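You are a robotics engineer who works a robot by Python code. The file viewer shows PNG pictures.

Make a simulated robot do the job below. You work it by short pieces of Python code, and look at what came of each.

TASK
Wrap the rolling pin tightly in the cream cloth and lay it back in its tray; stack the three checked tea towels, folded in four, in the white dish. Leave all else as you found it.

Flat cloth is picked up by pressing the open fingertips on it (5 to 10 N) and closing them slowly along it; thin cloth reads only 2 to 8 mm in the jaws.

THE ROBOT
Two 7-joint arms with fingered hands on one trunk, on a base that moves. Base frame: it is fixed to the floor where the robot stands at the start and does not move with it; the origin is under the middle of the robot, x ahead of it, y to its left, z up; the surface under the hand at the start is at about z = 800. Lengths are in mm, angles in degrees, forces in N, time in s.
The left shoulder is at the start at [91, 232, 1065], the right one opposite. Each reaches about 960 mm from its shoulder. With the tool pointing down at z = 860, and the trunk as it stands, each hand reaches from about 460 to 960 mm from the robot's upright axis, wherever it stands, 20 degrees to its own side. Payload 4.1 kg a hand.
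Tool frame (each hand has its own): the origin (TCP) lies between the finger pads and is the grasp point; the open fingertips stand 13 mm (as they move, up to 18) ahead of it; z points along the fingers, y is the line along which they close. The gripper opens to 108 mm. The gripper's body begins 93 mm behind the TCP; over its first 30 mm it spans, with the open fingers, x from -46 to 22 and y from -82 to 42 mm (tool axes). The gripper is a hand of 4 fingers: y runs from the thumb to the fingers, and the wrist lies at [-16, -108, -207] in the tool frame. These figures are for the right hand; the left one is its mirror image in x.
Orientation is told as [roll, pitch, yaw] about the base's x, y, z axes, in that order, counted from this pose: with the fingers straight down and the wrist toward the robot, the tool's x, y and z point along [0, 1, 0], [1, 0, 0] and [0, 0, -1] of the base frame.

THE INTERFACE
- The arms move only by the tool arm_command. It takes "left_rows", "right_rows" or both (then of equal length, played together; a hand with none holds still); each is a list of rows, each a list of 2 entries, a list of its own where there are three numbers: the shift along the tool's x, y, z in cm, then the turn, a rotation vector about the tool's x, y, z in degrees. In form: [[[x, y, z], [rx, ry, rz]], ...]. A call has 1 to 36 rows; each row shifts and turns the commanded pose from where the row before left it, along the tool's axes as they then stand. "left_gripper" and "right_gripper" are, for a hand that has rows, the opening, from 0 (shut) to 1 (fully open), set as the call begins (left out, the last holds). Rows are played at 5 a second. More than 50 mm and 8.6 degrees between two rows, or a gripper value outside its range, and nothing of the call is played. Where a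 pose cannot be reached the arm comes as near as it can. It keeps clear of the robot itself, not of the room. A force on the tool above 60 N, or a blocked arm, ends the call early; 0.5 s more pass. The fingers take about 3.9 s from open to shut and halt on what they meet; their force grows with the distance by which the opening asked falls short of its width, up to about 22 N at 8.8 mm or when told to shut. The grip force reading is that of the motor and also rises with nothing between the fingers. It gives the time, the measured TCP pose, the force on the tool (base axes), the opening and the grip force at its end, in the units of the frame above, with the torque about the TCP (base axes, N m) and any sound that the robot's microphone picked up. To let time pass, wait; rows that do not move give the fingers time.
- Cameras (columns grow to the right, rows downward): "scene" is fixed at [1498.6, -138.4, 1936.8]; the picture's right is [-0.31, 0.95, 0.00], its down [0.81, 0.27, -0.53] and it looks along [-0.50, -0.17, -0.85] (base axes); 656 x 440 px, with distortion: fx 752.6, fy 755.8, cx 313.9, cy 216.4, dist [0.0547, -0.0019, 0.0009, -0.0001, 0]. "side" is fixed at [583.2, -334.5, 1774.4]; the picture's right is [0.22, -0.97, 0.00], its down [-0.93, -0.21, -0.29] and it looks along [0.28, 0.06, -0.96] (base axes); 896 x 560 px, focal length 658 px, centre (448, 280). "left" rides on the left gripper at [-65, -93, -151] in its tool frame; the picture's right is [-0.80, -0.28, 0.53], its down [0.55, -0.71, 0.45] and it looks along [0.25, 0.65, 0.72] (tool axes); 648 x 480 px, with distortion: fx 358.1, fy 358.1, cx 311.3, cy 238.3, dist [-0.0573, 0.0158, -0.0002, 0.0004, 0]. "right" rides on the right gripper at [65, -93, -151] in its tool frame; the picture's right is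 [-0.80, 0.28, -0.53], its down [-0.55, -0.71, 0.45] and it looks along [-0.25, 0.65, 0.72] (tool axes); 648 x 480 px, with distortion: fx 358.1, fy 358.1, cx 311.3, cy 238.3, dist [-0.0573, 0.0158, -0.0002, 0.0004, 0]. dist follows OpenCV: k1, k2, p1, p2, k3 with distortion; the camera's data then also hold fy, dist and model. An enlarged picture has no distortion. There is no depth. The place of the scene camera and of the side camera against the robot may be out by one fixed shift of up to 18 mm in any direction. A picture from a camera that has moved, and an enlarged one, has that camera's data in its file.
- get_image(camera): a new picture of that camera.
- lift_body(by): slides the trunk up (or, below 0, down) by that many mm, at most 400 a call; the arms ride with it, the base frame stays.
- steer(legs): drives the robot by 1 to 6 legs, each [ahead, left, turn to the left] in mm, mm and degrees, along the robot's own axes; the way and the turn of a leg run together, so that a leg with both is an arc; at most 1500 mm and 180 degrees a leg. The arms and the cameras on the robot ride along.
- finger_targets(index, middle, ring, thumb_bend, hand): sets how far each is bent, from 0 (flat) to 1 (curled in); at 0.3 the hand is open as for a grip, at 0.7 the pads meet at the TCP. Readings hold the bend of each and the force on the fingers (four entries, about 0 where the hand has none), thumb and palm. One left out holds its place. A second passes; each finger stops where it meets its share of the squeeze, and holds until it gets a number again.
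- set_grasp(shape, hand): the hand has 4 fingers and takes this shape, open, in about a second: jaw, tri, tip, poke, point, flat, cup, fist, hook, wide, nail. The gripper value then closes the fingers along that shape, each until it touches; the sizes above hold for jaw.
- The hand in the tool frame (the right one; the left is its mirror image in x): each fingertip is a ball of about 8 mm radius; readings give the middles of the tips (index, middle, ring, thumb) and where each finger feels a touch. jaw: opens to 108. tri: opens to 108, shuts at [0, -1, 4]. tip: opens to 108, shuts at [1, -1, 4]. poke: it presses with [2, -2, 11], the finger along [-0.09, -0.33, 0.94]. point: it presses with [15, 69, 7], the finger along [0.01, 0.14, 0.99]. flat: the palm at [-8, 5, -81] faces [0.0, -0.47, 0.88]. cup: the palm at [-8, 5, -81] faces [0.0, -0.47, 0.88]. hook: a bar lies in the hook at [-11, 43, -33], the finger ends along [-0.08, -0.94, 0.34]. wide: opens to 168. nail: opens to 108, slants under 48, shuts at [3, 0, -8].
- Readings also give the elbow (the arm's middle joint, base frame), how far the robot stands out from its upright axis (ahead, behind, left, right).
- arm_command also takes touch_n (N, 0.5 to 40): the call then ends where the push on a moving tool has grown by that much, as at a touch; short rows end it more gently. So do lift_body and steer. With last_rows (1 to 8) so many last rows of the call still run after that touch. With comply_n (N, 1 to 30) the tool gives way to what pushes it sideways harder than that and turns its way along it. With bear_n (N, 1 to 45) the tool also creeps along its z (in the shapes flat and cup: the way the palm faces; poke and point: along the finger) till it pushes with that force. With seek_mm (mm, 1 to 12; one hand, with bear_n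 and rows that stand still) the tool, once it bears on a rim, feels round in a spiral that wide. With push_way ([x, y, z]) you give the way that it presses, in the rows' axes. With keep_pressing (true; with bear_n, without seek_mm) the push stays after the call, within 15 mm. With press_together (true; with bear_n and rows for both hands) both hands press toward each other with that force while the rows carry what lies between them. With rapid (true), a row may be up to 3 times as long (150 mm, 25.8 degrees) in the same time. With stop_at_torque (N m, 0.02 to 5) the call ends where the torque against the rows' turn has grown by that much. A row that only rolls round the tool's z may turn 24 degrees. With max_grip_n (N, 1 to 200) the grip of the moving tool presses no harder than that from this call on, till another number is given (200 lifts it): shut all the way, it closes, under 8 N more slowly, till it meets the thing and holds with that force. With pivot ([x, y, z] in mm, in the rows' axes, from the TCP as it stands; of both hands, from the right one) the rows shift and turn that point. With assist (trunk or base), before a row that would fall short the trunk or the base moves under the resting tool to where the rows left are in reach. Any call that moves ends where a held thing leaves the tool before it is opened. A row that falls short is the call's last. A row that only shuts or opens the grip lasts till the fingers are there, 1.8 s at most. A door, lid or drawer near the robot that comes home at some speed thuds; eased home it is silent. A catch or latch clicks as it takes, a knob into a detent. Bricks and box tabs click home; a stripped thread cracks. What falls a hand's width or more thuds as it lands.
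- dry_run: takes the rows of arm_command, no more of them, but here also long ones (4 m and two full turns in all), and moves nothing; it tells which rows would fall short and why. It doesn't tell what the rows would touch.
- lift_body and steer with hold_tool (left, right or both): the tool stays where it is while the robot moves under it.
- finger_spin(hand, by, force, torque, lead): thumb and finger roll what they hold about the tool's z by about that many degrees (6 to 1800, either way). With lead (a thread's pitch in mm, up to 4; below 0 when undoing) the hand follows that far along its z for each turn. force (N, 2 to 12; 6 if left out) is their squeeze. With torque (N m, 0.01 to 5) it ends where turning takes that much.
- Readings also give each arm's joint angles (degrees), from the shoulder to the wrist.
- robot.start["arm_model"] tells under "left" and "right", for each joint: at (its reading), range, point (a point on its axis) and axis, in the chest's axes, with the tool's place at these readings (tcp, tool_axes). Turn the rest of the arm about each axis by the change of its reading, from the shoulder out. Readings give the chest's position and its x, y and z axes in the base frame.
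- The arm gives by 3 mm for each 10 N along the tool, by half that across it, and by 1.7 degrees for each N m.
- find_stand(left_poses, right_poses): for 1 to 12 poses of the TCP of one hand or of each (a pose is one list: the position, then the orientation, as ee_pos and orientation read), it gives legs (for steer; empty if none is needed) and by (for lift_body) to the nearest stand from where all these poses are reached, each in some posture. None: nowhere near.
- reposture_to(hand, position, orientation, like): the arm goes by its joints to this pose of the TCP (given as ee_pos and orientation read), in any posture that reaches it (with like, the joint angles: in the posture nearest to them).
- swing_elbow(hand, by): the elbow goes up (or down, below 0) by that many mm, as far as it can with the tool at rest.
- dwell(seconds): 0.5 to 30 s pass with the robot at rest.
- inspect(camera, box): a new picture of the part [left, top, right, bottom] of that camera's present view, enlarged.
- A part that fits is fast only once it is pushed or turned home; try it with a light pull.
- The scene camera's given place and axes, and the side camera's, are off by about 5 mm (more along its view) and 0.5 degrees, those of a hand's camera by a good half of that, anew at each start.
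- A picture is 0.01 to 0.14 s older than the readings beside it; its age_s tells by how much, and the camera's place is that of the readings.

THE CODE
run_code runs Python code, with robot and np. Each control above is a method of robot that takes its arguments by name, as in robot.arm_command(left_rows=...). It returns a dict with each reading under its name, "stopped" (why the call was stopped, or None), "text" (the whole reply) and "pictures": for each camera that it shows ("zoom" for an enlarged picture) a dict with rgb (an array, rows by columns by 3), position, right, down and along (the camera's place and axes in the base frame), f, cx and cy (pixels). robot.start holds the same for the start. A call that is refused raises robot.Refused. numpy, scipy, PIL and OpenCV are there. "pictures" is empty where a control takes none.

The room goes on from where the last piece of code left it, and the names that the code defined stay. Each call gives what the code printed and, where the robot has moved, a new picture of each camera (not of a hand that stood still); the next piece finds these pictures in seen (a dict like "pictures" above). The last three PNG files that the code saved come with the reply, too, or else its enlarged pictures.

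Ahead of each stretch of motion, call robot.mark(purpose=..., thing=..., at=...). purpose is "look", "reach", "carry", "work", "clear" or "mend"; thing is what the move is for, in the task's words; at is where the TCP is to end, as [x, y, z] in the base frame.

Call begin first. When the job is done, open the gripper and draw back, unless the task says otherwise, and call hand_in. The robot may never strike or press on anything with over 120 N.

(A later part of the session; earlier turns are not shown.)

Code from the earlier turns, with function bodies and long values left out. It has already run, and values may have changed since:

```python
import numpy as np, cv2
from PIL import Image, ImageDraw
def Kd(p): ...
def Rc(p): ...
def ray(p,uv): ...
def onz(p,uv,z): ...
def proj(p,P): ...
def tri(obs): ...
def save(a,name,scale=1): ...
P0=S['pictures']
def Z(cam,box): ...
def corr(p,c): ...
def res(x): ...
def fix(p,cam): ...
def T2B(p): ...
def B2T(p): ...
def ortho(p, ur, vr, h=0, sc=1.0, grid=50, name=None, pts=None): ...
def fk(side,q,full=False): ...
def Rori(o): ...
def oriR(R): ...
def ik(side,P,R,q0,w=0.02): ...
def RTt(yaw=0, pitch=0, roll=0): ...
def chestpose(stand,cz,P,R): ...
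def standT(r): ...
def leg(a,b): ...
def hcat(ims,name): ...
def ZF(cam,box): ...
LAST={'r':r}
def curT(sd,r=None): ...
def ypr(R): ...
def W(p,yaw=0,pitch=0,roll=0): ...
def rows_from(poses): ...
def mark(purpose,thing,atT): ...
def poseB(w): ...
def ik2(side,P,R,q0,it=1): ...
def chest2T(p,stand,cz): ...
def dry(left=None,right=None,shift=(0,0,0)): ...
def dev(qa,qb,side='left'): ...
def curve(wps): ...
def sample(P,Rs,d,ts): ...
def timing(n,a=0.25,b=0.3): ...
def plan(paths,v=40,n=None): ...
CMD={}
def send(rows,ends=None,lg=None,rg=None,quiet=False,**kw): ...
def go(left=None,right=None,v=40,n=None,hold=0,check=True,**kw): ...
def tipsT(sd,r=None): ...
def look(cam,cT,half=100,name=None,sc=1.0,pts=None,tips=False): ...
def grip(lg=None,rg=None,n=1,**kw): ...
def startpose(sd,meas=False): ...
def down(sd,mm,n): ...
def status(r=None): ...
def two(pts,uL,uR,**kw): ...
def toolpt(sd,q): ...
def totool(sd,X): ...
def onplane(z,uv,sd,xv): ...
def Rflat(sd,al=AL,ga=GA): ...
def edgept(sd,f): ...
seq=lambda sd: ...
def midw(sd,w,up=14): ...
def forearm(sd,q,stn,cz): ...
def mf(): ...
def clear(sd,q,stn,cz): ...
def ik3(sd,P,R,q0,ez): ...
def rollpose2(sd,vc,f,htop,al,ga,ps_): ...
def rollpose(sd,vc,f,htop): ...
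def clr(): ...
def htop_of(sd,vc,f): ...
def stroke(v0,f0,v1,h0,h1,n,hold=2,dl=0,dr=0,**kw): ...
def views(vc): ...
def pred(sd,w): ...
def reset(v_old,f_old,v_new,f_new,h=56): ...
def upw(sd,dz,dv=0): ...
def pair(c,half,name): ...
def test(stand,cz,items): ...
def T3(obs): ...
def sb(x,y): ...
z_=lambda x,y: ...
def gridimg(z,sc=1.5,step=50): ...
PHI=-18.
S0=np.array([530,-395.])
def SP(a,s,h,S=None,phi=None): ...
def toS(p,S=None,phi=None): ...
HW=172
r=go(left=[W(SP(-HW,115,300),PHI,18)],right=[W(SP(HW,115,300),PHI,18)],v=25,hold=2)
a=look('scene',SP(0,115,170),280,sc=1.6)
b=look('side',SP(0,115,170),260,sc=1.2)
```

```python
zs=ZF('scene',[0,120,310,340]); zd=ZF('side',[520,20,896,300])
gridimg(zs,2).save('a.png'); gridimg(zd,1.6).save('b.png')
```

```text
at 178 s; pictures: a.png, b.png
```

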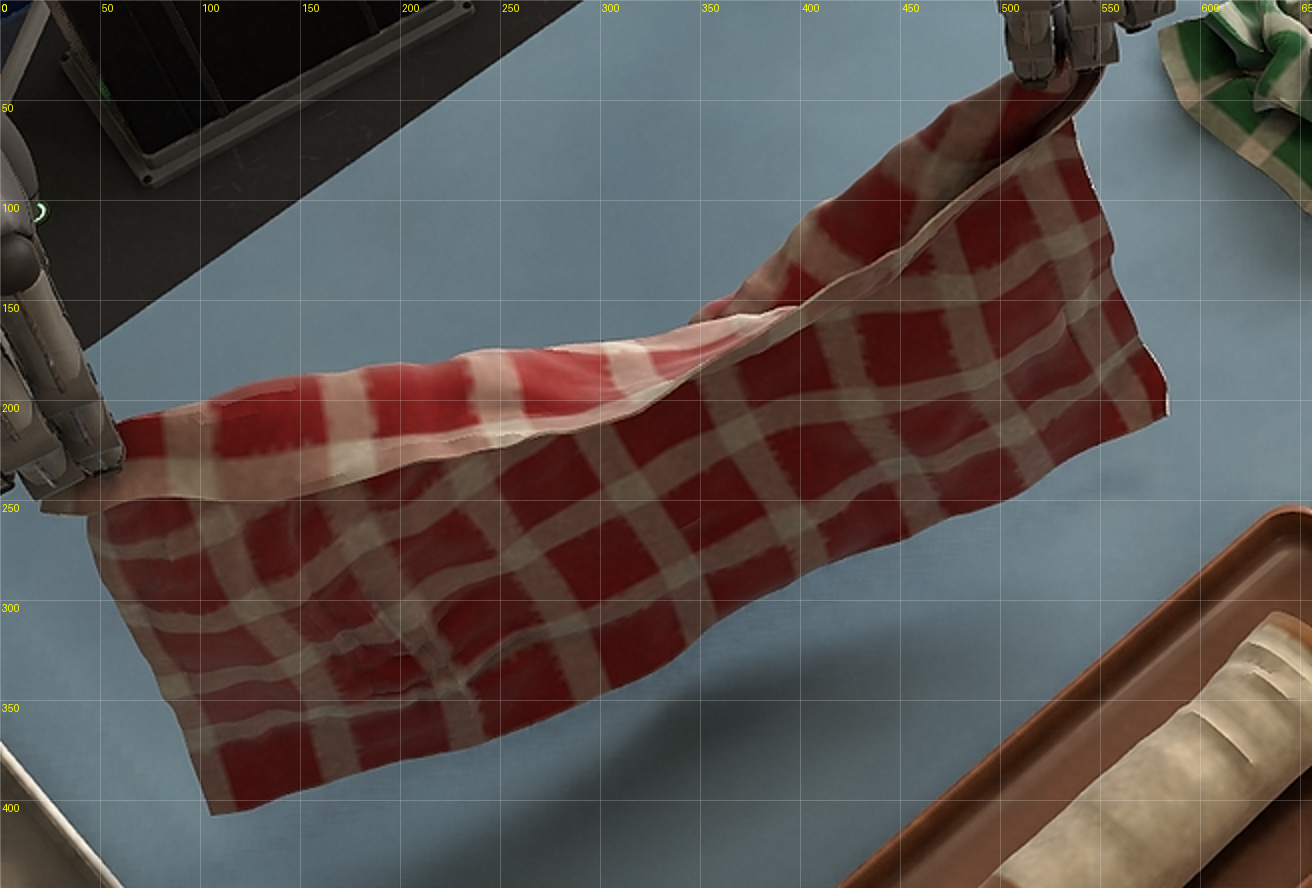

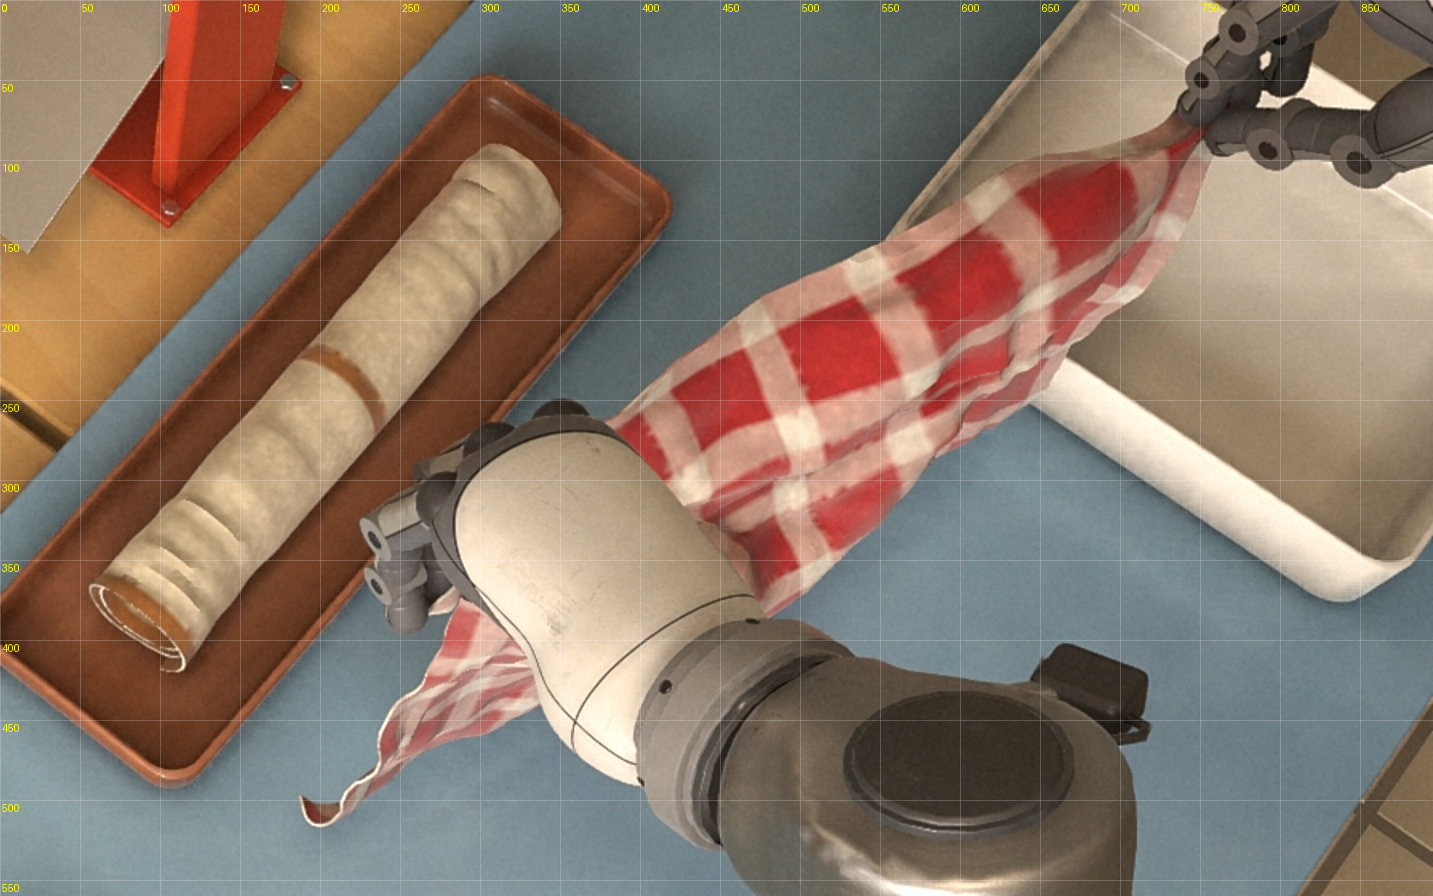

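```python
Q=[]
for s_,d_ in [((176,241),(612,115)),((255,223),(533,159)),((335,192),(464,196)),((398,154),(406,242))]:
    q,e=T3([(zs,s_),(zd,d_)]); Q.append(q); print(toS(q),e)
print(np.linalg.norm(np.diff(Q,axis=0),axis=1))
q,e=T3([(zs,(584,208)),(zd,(188,497))]); print('BL',toS(q),e)
hcat([Image.fromarray(P0['side']['rgb']),Image.fromarray(P0['scene']['rgb'])],'c.png')
```

```text
[102.3 152.4 268. ] [0.7, 0.7]
[ 51.1 156.6 257. ] [1.8, 1.8]
[ -3.7 158.6 259.5] [0.4, 0.4]
[-53.1 151.5 261.5] [1.0, 1.0]
[52.5 54.9 50. ]
BL [-192.7  129.5   52.3] [0.1, 0.1]
at 178 s; pictures: c.png
```

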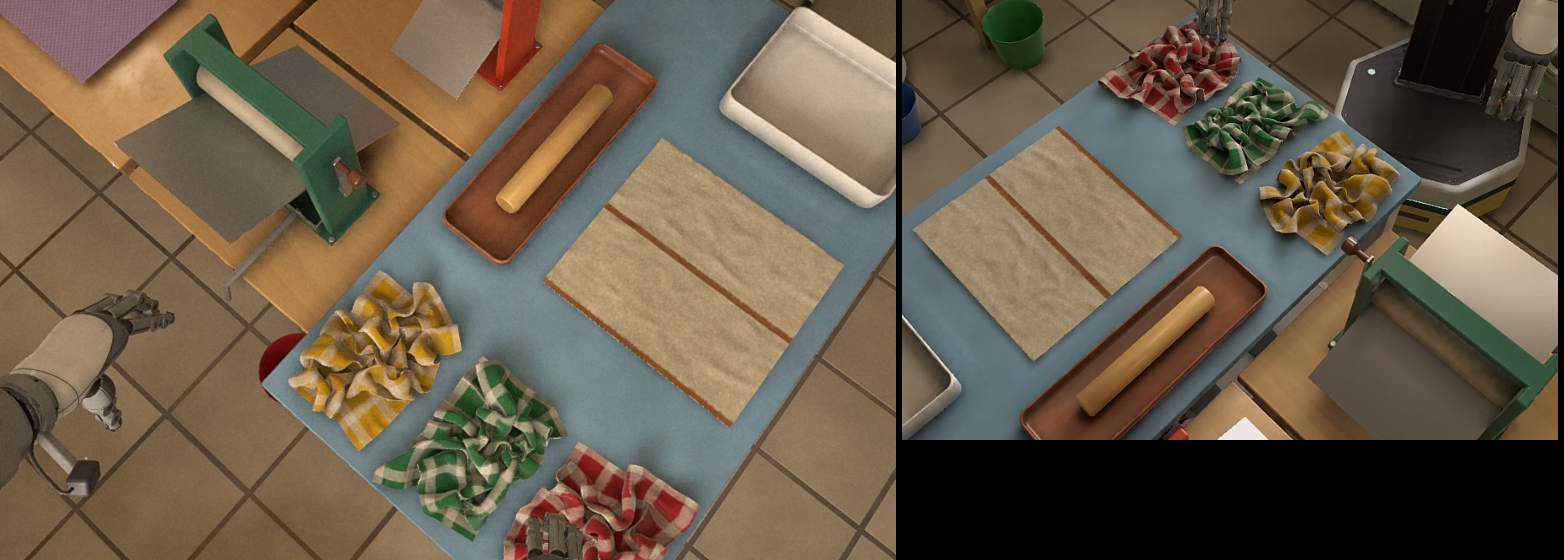

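```python
HW=176
def both(pts,hwL=None,hwR=None,**kw):
    hwL=HW if hwL is None else hwL; hwR=HW if hwR is None else hwR
    return go(left=[W(SP(-hwL,s_,h_),PHI,pt) for s_,h_,pt in pts],right=[W(SP(hwR,s_,h_),PHI,pt) for s_,h_,pt in pts],**kw)
mark('work','red tea towel',SP(HW,-100,105))
r=both([(100,262,18),(0,182,15),(-100,105,12)],v=22)
print(clr())
zs=ZF('scene',[0,60,330,340]); zd=ZF('side',[500,130,896,480])
def orthoS(p,ar=(-280,280),sr=(-160,160),h=2,sc=2.0,grid=50,pts=None,S=None,phi=None):
    # picture: right = +a, up = +s
    As=np.arange(ar[0],ar[1],1/sc); Ss=np.arange(sr[1],sr[0],-1/sc)
    A_,S_=np.meshgrid(As,Ss)
    S=S0 if S is None else S; ph=np.radians(PHI if phi is None else phi)
    U=S[0]+A_*np.cos(ph)-S_*np.sin(ph); V=S[1]+A_*np.sin(ph)+S_*np.cos(ph)
    uv=proj(p,T2B(np.stack([U,V,np.full_like(U,h)],-1))).astype(np.float32)
    im=cv2.remap(np.ascontiguousarray(p['rgb']),uv[...,0],uv[...,1],cv2.INTER_CUBIC)
    I=Image.fromarray(im); D=ImageDraw.Draw(I,'RGBA')
    if grid:
        for a_ in range(int(np.ceil(ar[0]/grid))*grid,int(ar[1]),grid):
            x=(a_-ar[0])*sc; D.line([(x,0),(x,I.height)],fill=(255,255,255,70)); D.text((x+2,2),str(a_),fill=(255,255,0,255))
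        for s_ in range(int(np.ceil(sr[0]/grid))*grid,int(sr[1]),grid):
            y=(sr[1]-s_)*sc; D.line([(0,y),(I.width,y)],fill=(255,255,255,70)); D.text((2,y),str(s_),fill=(255,255,0,255))
    if pts is not None:
        for q in pts:
            x=(q[0]-ar[0])*sc; y=(sr[1]-q[1])*sc; D.ellipse([x-3,y-3,x+3,y+3],outline=(255,0,255,255))
    return I
def vcat(ims,name):
    I=Image.new('RGB',(max(i.width for i in ims),sum(i.height+4 for i in ims))); y=0
    for i in ims: I.paste(i,(0,y)); y+=i.height+4
    I.save(name); return I
vcat([orthoS(zs),orthoS(zd)],'a.png')
```

```text
t 182.6 stopped None stand [  397.8 -1040.9    82.2] cz 1274.6
left [ 331.2 -436.3  105.6] [-17.8  11.8   0. ] F [1.4 0.5 1.4] Tq(tool,Ncm) [ 29.4  42.6 -22.8] w 0.0 g 22.3 ff [0.0, 0.0, 0.0, 0.0, 0.0, 0.0] q [  67.   58. -106.  123.    1.  -62.  110.]
    tips [[-12.2, 3.7, 4.2], [6.4, 3.8, 6.7], [27.4, 1.4, -0.6], [-2.2, -0.8, 1.4]] touch None
right [ 665.8 -545.2  105.8] [-18.1  11.8   0.2] F [ 0.8 -0.6  1.1] Tq(tool,Ncm) [ 13.4  25.6 -22.2] w 0.0 g 21.7 ff [0.0, 0.0, 0.0, 0.0, 0.0, 0.1] q [ 26.  48. -63. 132.  -5. -91.  86.]
    tips [[4.9, 8.1, 4.7], [-9.1, 5.0, 2.7], [-27.7, 2.0, 0.6], [0.8, -4.6, 1.7]] touch None
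{'left': 195, 'right': 193}
at 183 s; pictures: scene, right, left, side, a.png
```

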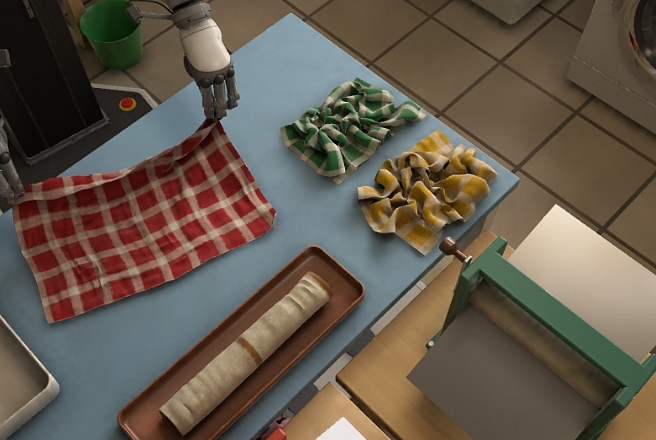

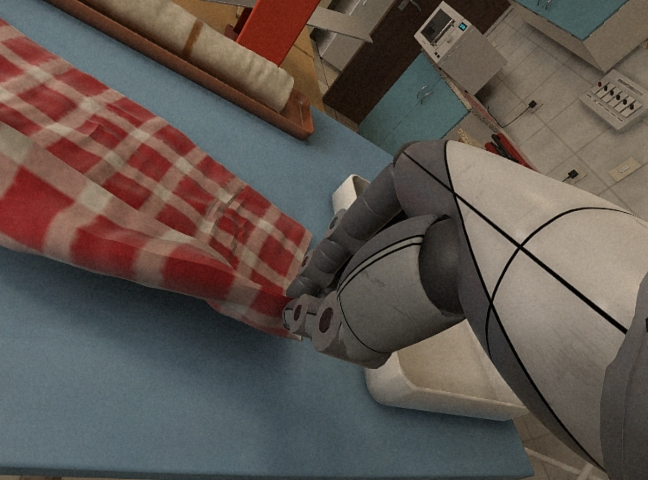

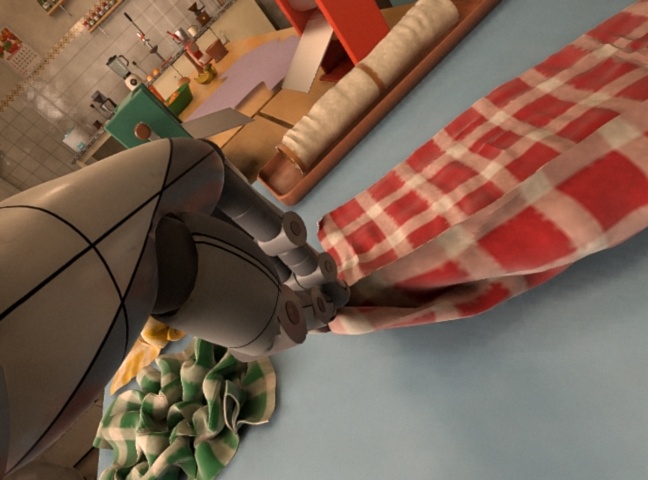

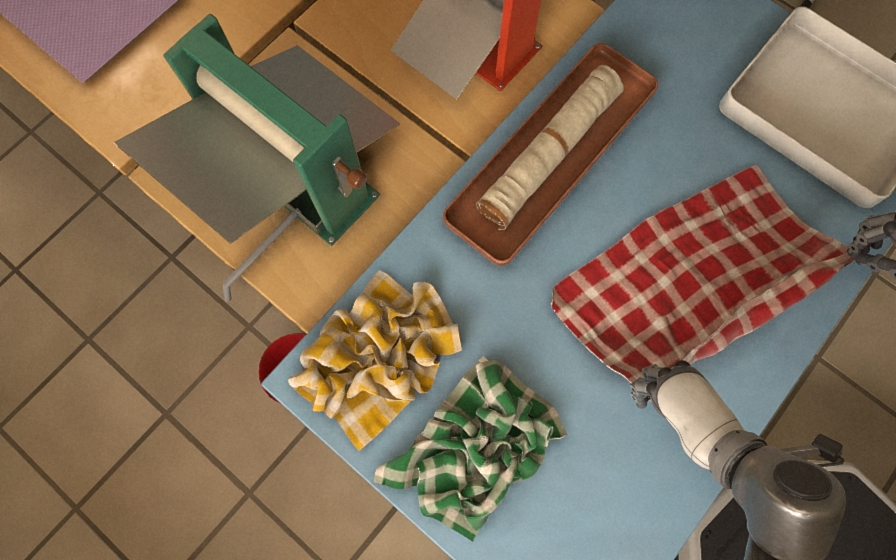

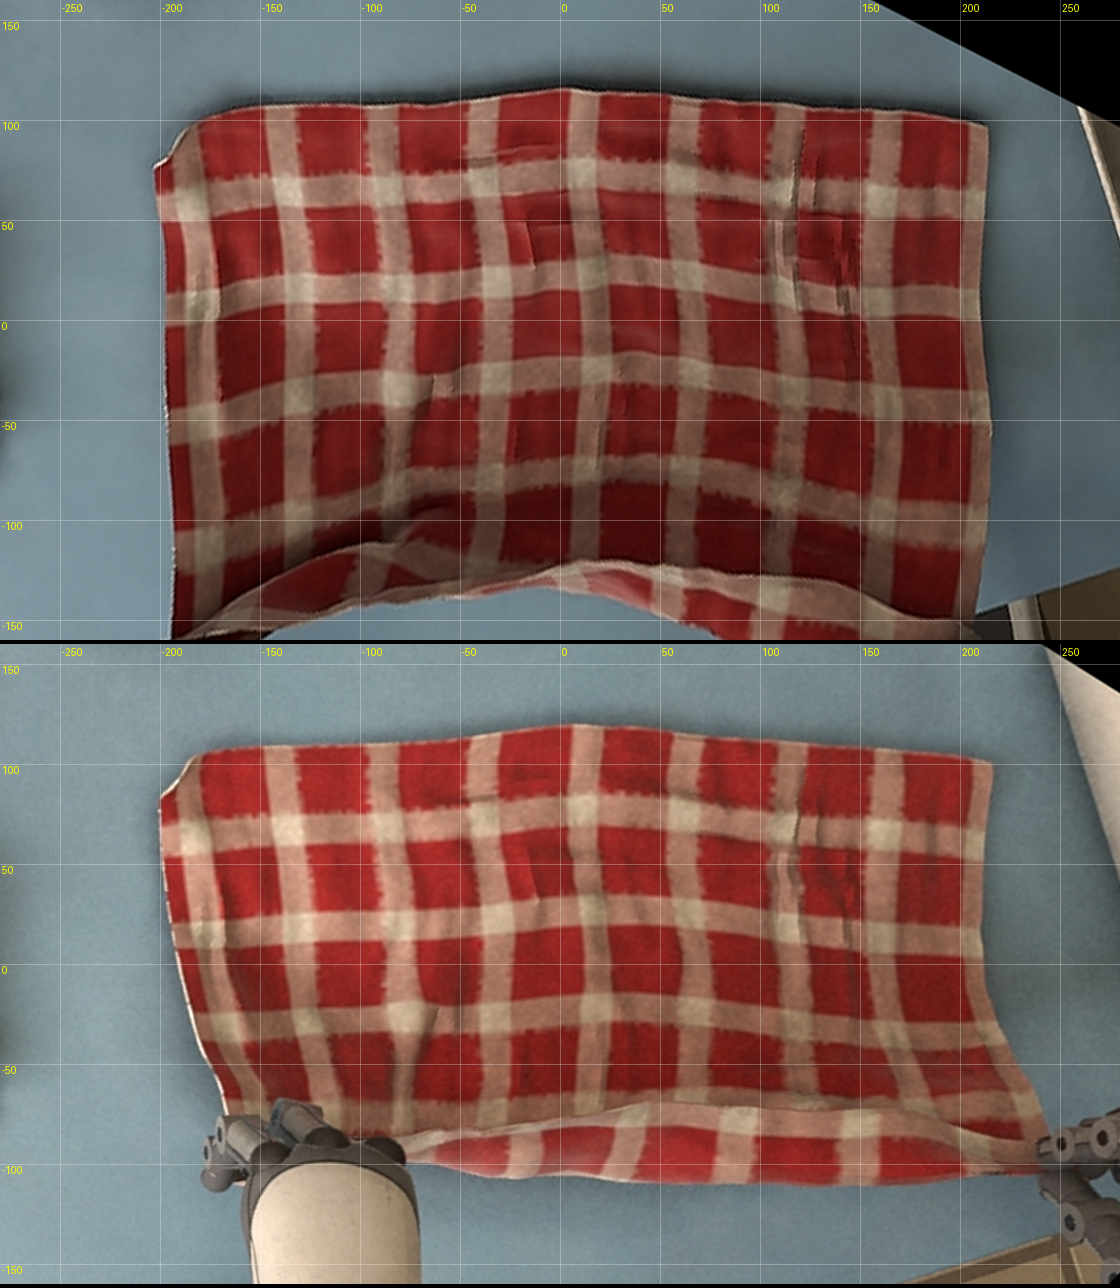

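```python
mark('work','red tea towel',SP(186,64,22))
pts=[(-45,110,15,-173,180),(15,95,18,-168,185),(58,64,15,-165,188),(66,40,9,-163,187),(64,23,3,-161,186)]
r=go(left=[W(SP(aL,s_,h_),PHI,pt) for s_,h_,pt,aL,aR in pts],right=[W(SP(aR,s_,h_),PHI,pt) for s_,h_,pt,aL,aR in pts],v=18)
zs=ZF('scene',[0,100,330,340]); zd=ZF('side',[500,130,896,440])
vcat([orthoS(zs,h=6),orthoS(zd,h=6)],'a.png')
```

```text
t 187.1 stopped None stand [  397.8 -1040.9    82.2] cz 1274.1
left [ 397.1 -284.2   23.9] [-17.9   3.2   0.2] F [ 1.4 -0.2  3.7] Tq(tool,Ncm) [ -1.6  37.7 -15.9] w 0.0 g 22.4 ff [0.0, 0.0, 0.0, 0.0, 0.1, 0.0] q [  73.   37. -109.   82.   26.  -38.   98.]
    tips [[-12.2, 3.7, 4.2], [6.4, 3.8, 6.7], [27.4, 1.4, -0.6], [-3.1, 0.2, 1.4]] touch None
right [ 727.5 -393.1   23.1] [-18.3   3.   -0.4] F [-0.3  0.4  0. ] Tq(tool,Ncm) [12.7  3.3 -8.9] w 0.0 g 21.7 ff [0.0, 0.1, 0.1, 0.1, 0.0, 0.1] q [ 38.  44. -62.  97.  15. -67.  78.]
    tips [[5.2, 9.2, 4.8], [-10.1, 4.7, 3.6], [-27.7, 2.0, 0.6], [0.8, -4.6, 1.7]] touch None
at 187 s; pictures: scene, right, left, side, a.png
```

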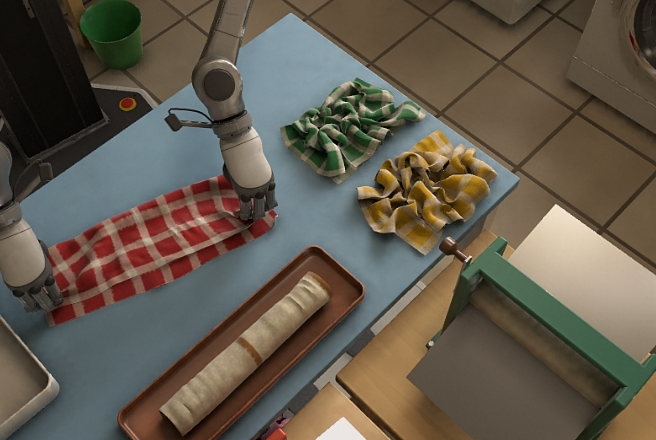

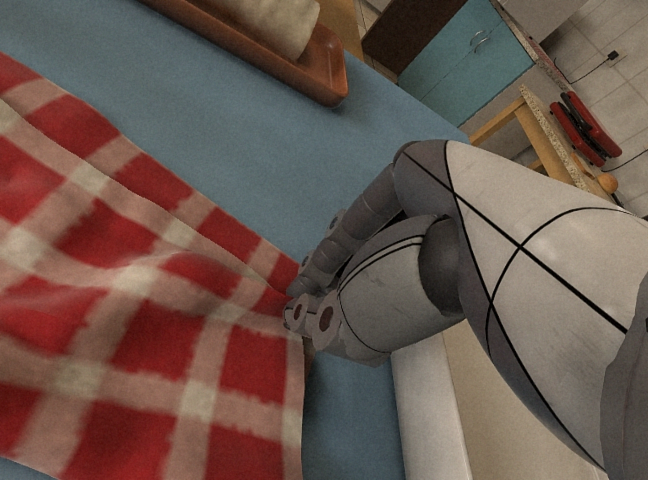

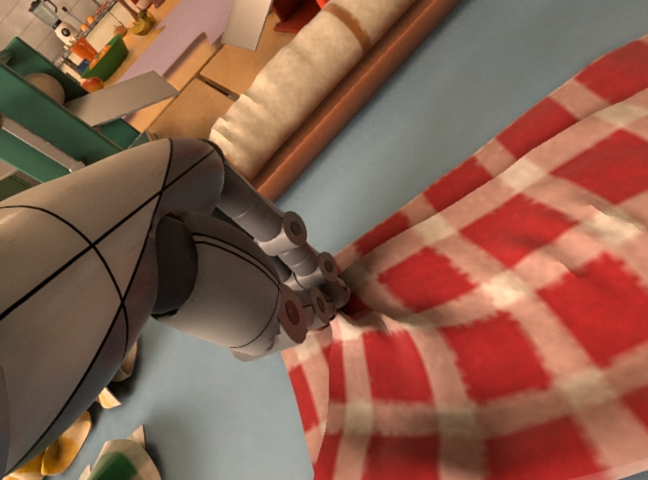

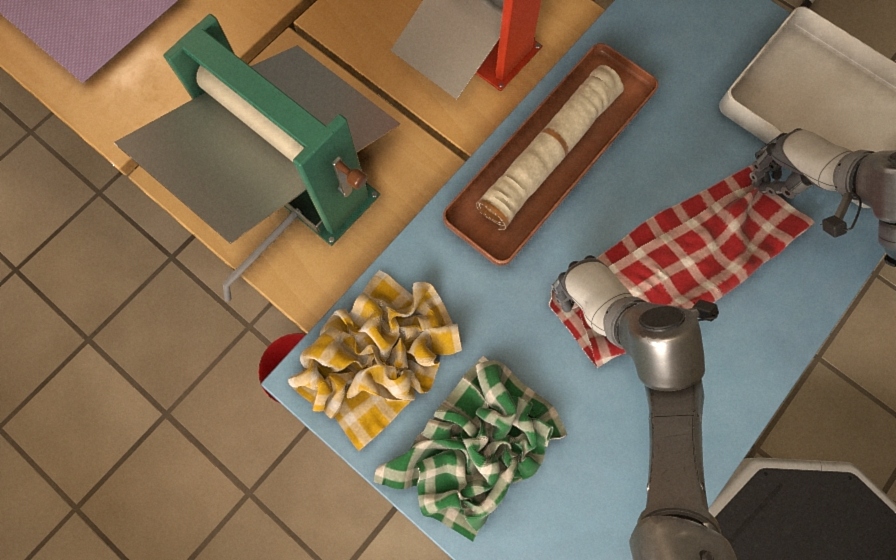

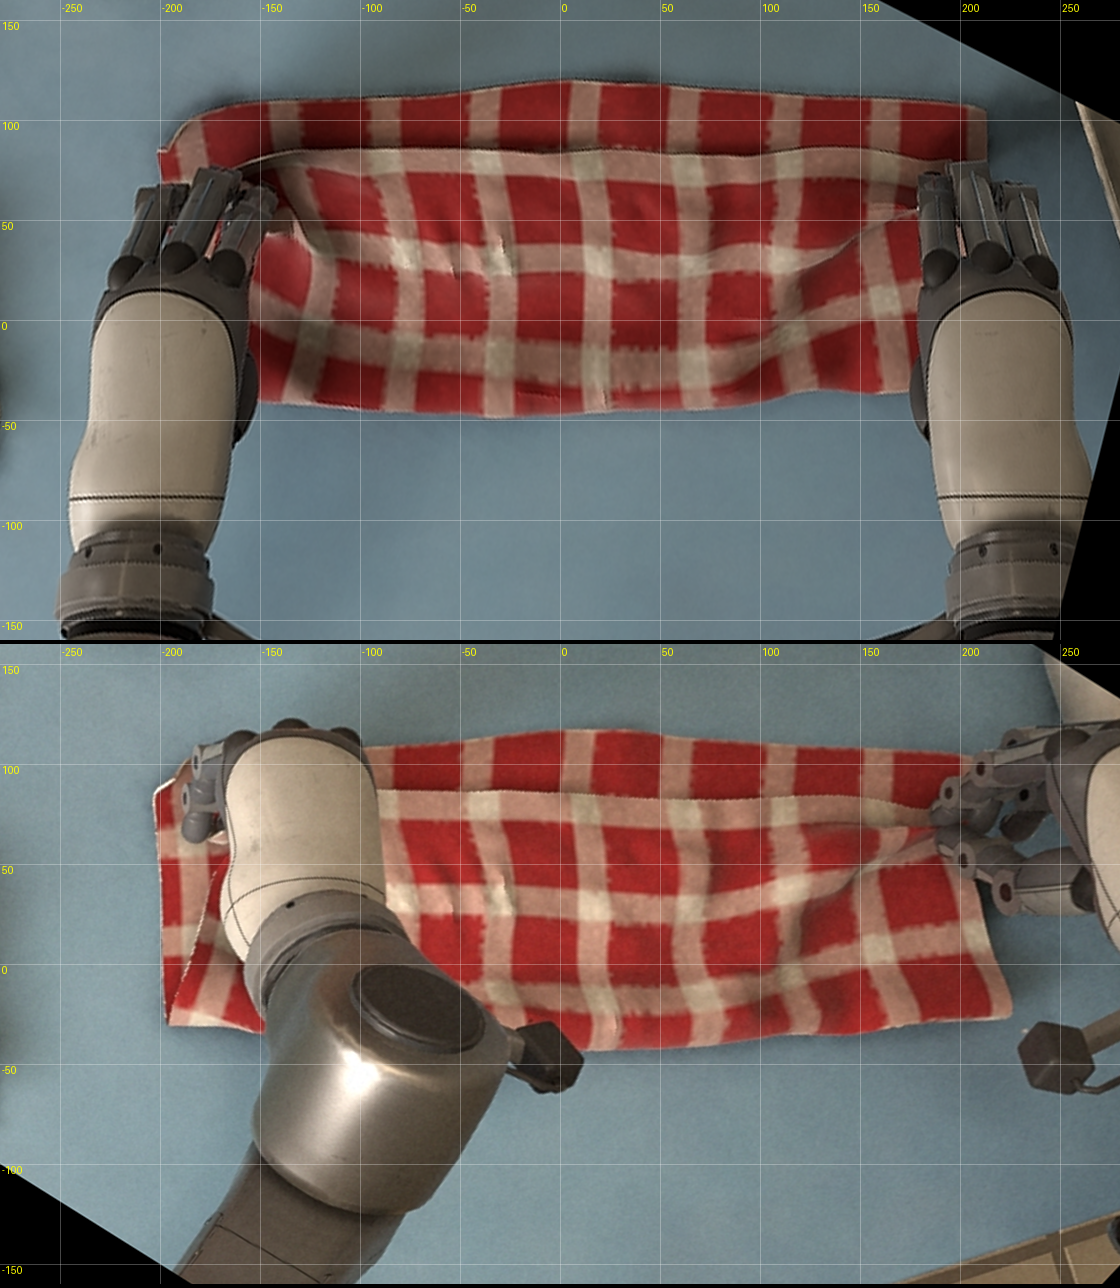

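```python
mark('work','red tea towel',SP(188,80,21))
pts=[(76,29,3,-168,188),(81,22,2,-168,188)]
r=go(left=[W(SP(aL,s_,h_),PHI,pt) for s_,h_,pt,aL,aR in pts],right=[W(SP(aR,s_,h_),PHI,pt) for s_,h_,pt,aL,aR in pts],n=3)
zs=ZF('scene',[0,100,330,340]); zd=ZF('side',[500,130,896,440])
vcat([orthoS(zs,h=6),orthoS(zd,h=6)],'a.png')
```

```text
t 188.3 stopped None stand [  397.8 -1040.9    82.2] cz 1274.4
left [ 395.7 -265.9   21.4] [-18.4   1.9   0.1] F [ 0.1 -0.6  1.2] Tq(tool,Ncm) [  7.1  13.2 -13.6] w 0.0 g 22.2 ff [0.0, 0.0, 0.0, 0.1, 0.0, 0.0] q [  74.   35. -110.   77.   31.  -34.   94.]
    tips [[-12.2, 3.7, 4.2], [6.4, 3.8, 6.7], [27.4, 1.4, -0.6], [-3.1, 0.2, 1.4]] touch None
right [ 733.6 -375.1   22.2] [-17.8   1.9   0.1] F [0.7 0.1 0.7] Tq(tool,Ncm) [ 21.1  15.  -21.5] w 0.0 g 22.3 ff [0.1, 0.0, 0.1, 0.1, 0.0, 0.0] q [ 40.  44. -62.  93.  18. -64.  76.]
    tips [[5.2, 9.2, 4.8], [-10.1, 4.7, 3.6], [-27.7, 2.0, 0.6], [0.8, -4.6, 1.7]] touch None
at 188 s; pictures: scene, right, left, side, a.png
```

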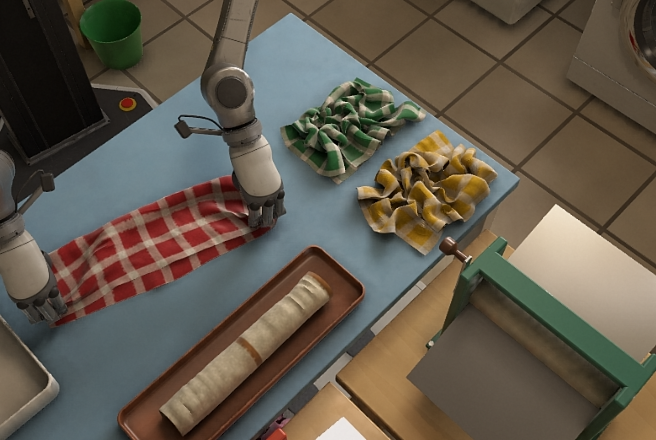

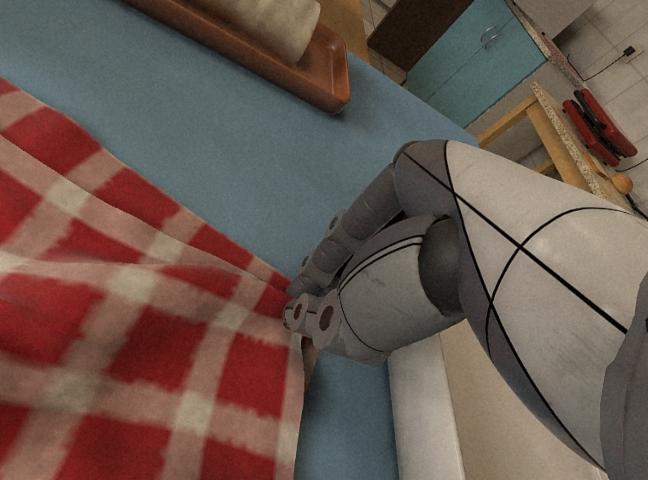

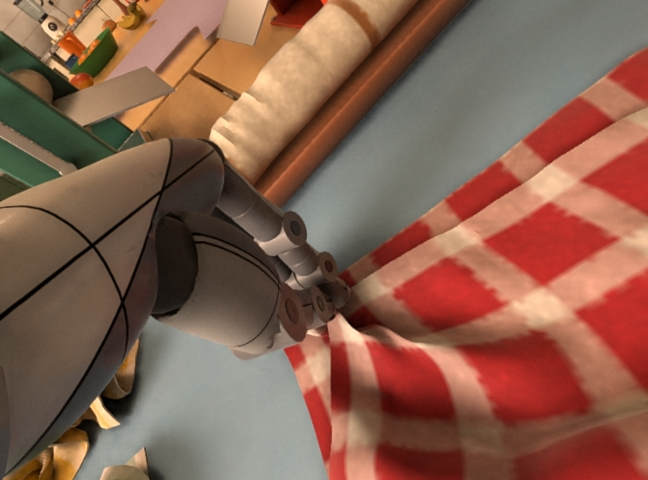

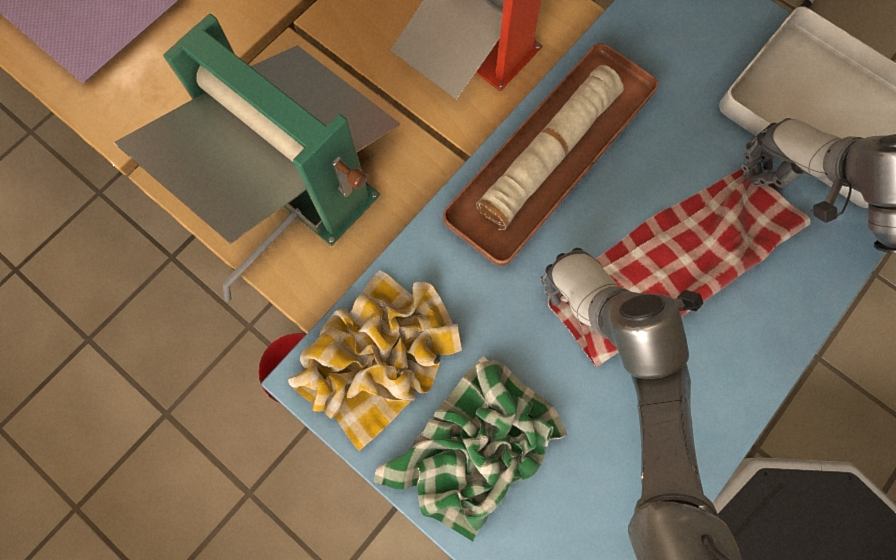

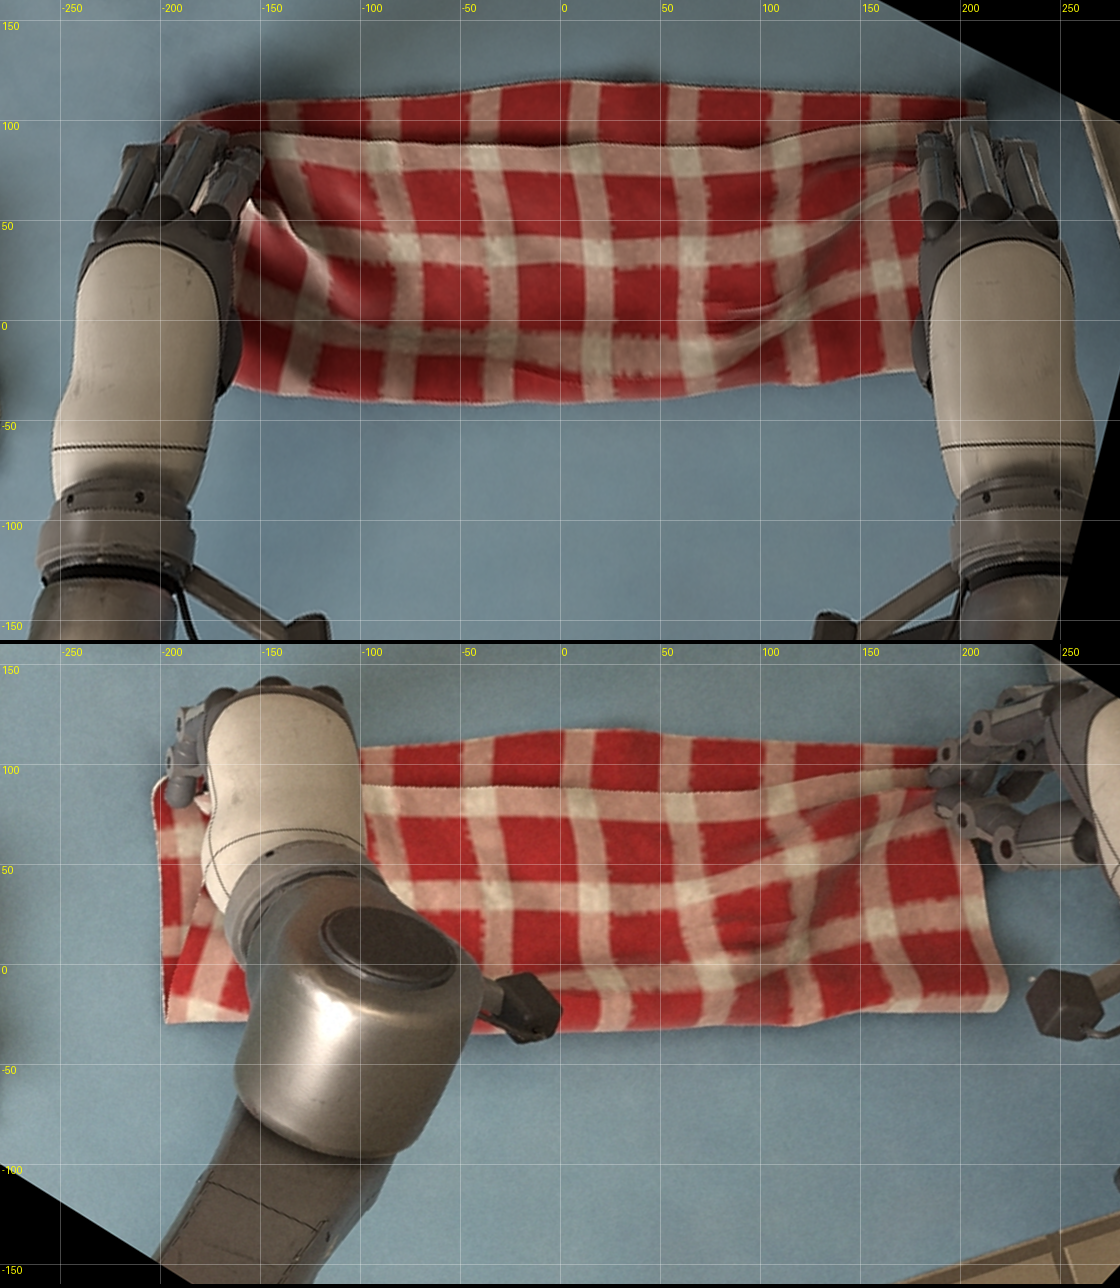

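```python
mark('mend','red tea towel',SP(188,70,22))
pts=[(84,45,5,-171,191),(94,70,10,-173,193),(92,55,8,-173,193),(82,36,4,-171,191),(70,22,2,-168,187)]
r=go(left=[W(SP(aL,s_,h_),PHI,pt) for s_,h_,pt,aL,aR in pts],right=[W(SP(aR,s_,h_),PHI,pt) for s_,h_,pt,aL,aR in pts],n=10)
zs=ZF('scene',[0,100,330,340]); zd=ZF('side',[500,130,896,440])
vcat([orthoS(zs,h=6),orthoS(zd,h=6)],'a.png')
```

```text
t 190.8 stopped None stand [  397.8 -1040.9    82.2] cz 1274.2
left [ 391.6 -276.2   22.2] [-17.7   2.1  -0. ] F [0.9 1.  2.2] Tq(tool,Ncm) [ 32.2  27.9 -18. ] w 0.0 g 22.5 ff [0.0, 0.0, 0.0, 0.0, 0.0, 0.0] q [  75.   36. -111.   80.   29.  -35.   98.]
    tips [[-12.2, 3.7, 4.2], [6.4, 3.8, 6.7], [27.4, 1.4, -0.6], [-3.1, 0.2, 1.4]] touch None
right [ 729.6 -386.5   21.1] [-17.8   1.9  -0. ] F [ 0.6  1.1 -0.4] Tq(tool,Ncm) [ 26.8  10.6 -14.7] w 0.0 g 22.0 ff [0.0, 0.1, 0.0, 0.1, 0.1, 0.0] q [ 40.  44. -62.  95.  17. -65.  78.]
    tips [[5.2, 9.2, 4.8], [-10.1, 4.7, 3.6], [-27.7, 2.0, 0.6], [0.8, -4.6, 1.7]] touch None
at 191 s; pictures: scene, right, left, side, a.png
```

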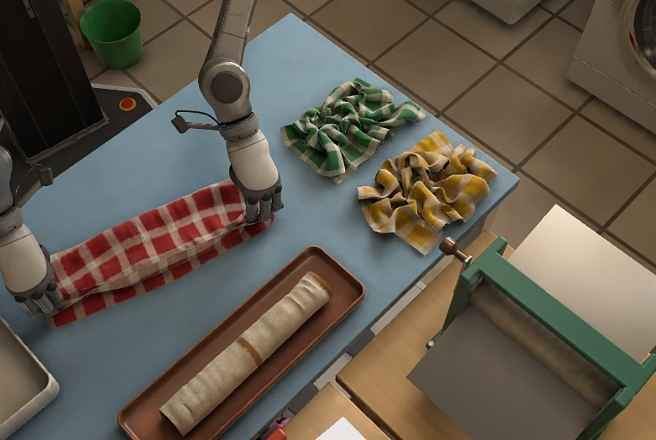

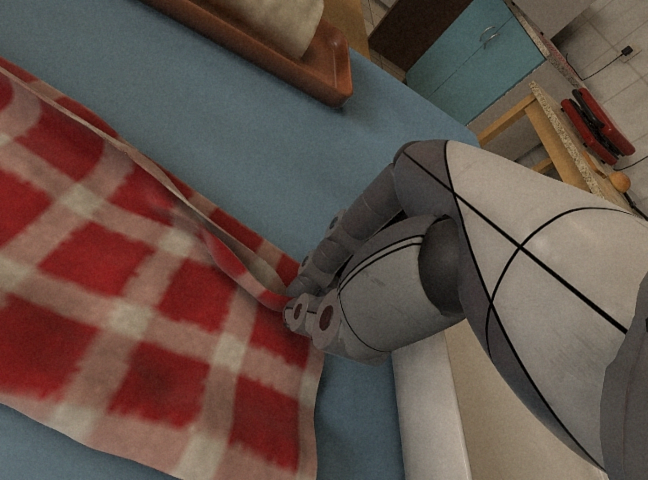

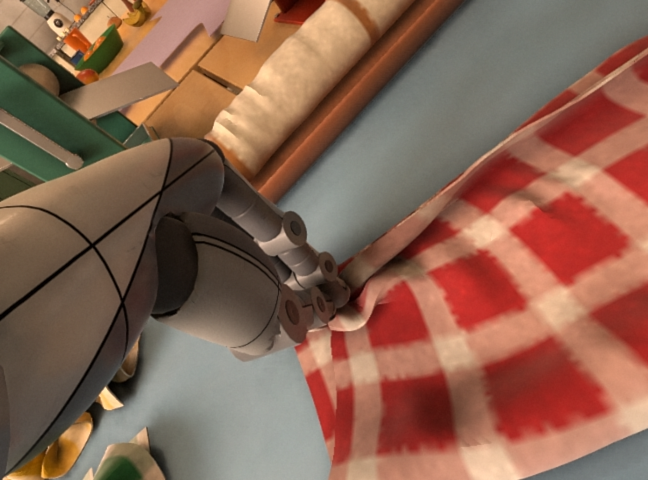

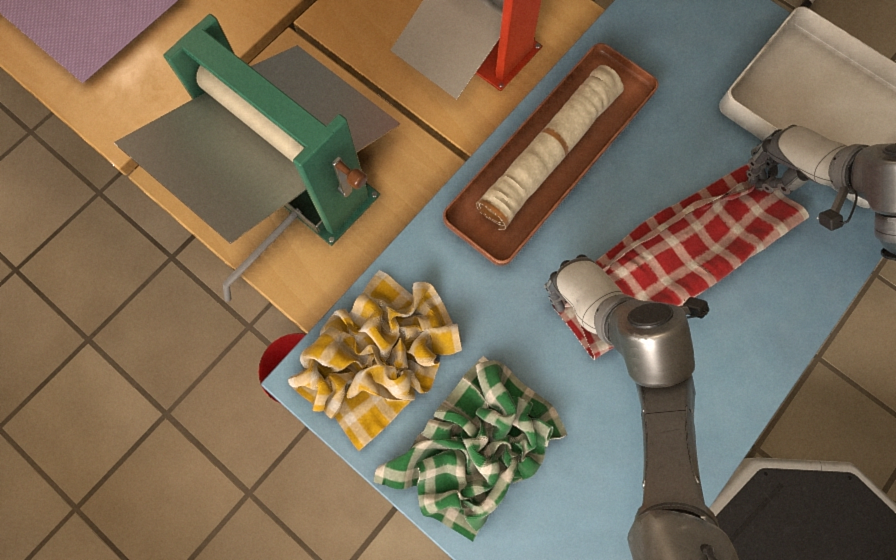

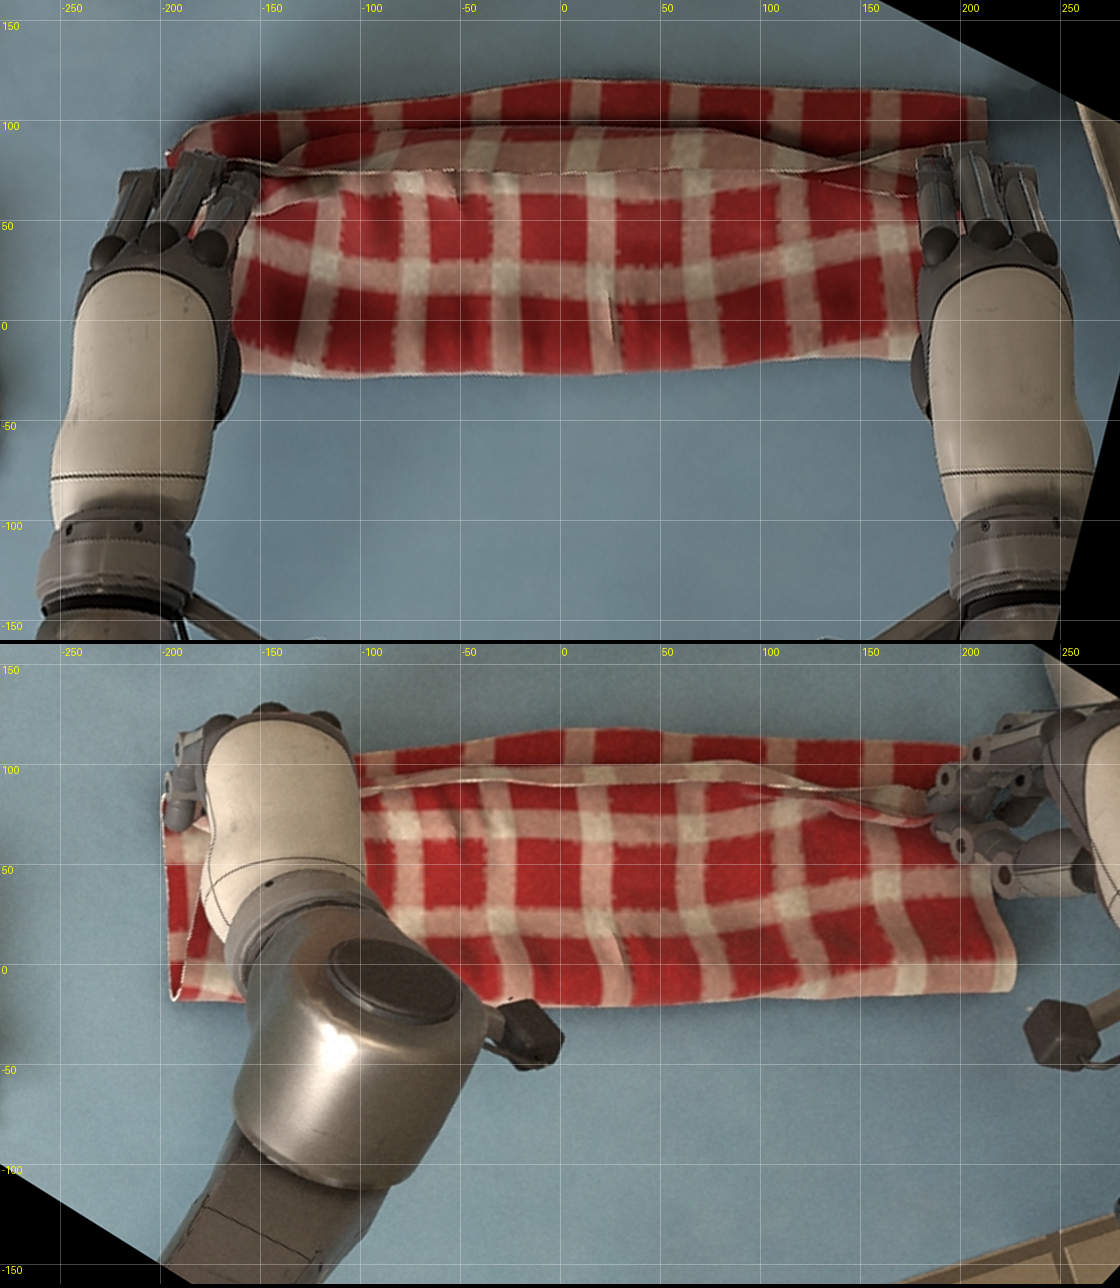

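```python
mark('clear','red tea towel',SP(190,95,70))
pts=[(80,23,2,-170,188),(88,26,2,-172,189)]
r=go(left=[W(SP(aL,s_,h_),PHI,pt) for s_,h_,pt,aL,aR in pts],right=[W(SP(aR,s_,h_),PHI,pt) for s_,h_,pt,aL,aR in pts],n=5,lg=0.3,rg=0.3,quiet=True)
pts=[(92,45,2,-173,190),(90,85,4,-170,188)]
r=go(left=[W(SP(aL,s_,h_),PHI,pt) for s_,h_,pt,aL,aR in pts],right=[W(SP(aR,s_,h_),PHI,pt) for s_,h_,pt,aL,aR in pts],n=4)
zs=ZF('scene',[0,100,330,340]); zd=ZF('side',[500,130,896,440])
vcat([orthoS(zs,h=6),orthoS(zd,h=6)],'a.png')
```

```text
t 193.5 stopped None stand [  397.8 -1040.9    82.2] cz 1275.1
left [ 395.5 -257.1   84.7] [-17.7   3.8  -0.4] F [ 0.7 -0.5 -1. ] Tq(tool,Ncm) [-11.5  18.7  -5.7] w 33.8 g 0.1 ff [0.2, 0.1, 0.1, 0.1, 0.0, 0.1] q [  80.   39. -111.   84.   33.  -36.   96.]
    tips [[-8.3, 24.2, 4.4], [10.1, 24.6, 3.9], [28.0, 25.6, -0.1], [2.5, -24.6, 3.5]] touch None
right [ 736.4 -367.2   84.6] [-18.3   4.3   0. ] F [0.6 1.2 0.6] Tq(tool,Ncm) [33.2 10.7 -0.2] w 33.0 g 0.1 ff [0.1, 0.1, 0.0, 0.1, 0.0, 0.0] q [ 43.  47. -60.  99.  20. -70.  76.]
    tips [[7.9, 24.3, 4.5], [-9.4, 23.3, 3.6], [-28.5, 24.4, 0.4], [-1.9, -24.4, 2.2]] touch None
at 193 s; pictures: scene, right, left, side, a.png
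```

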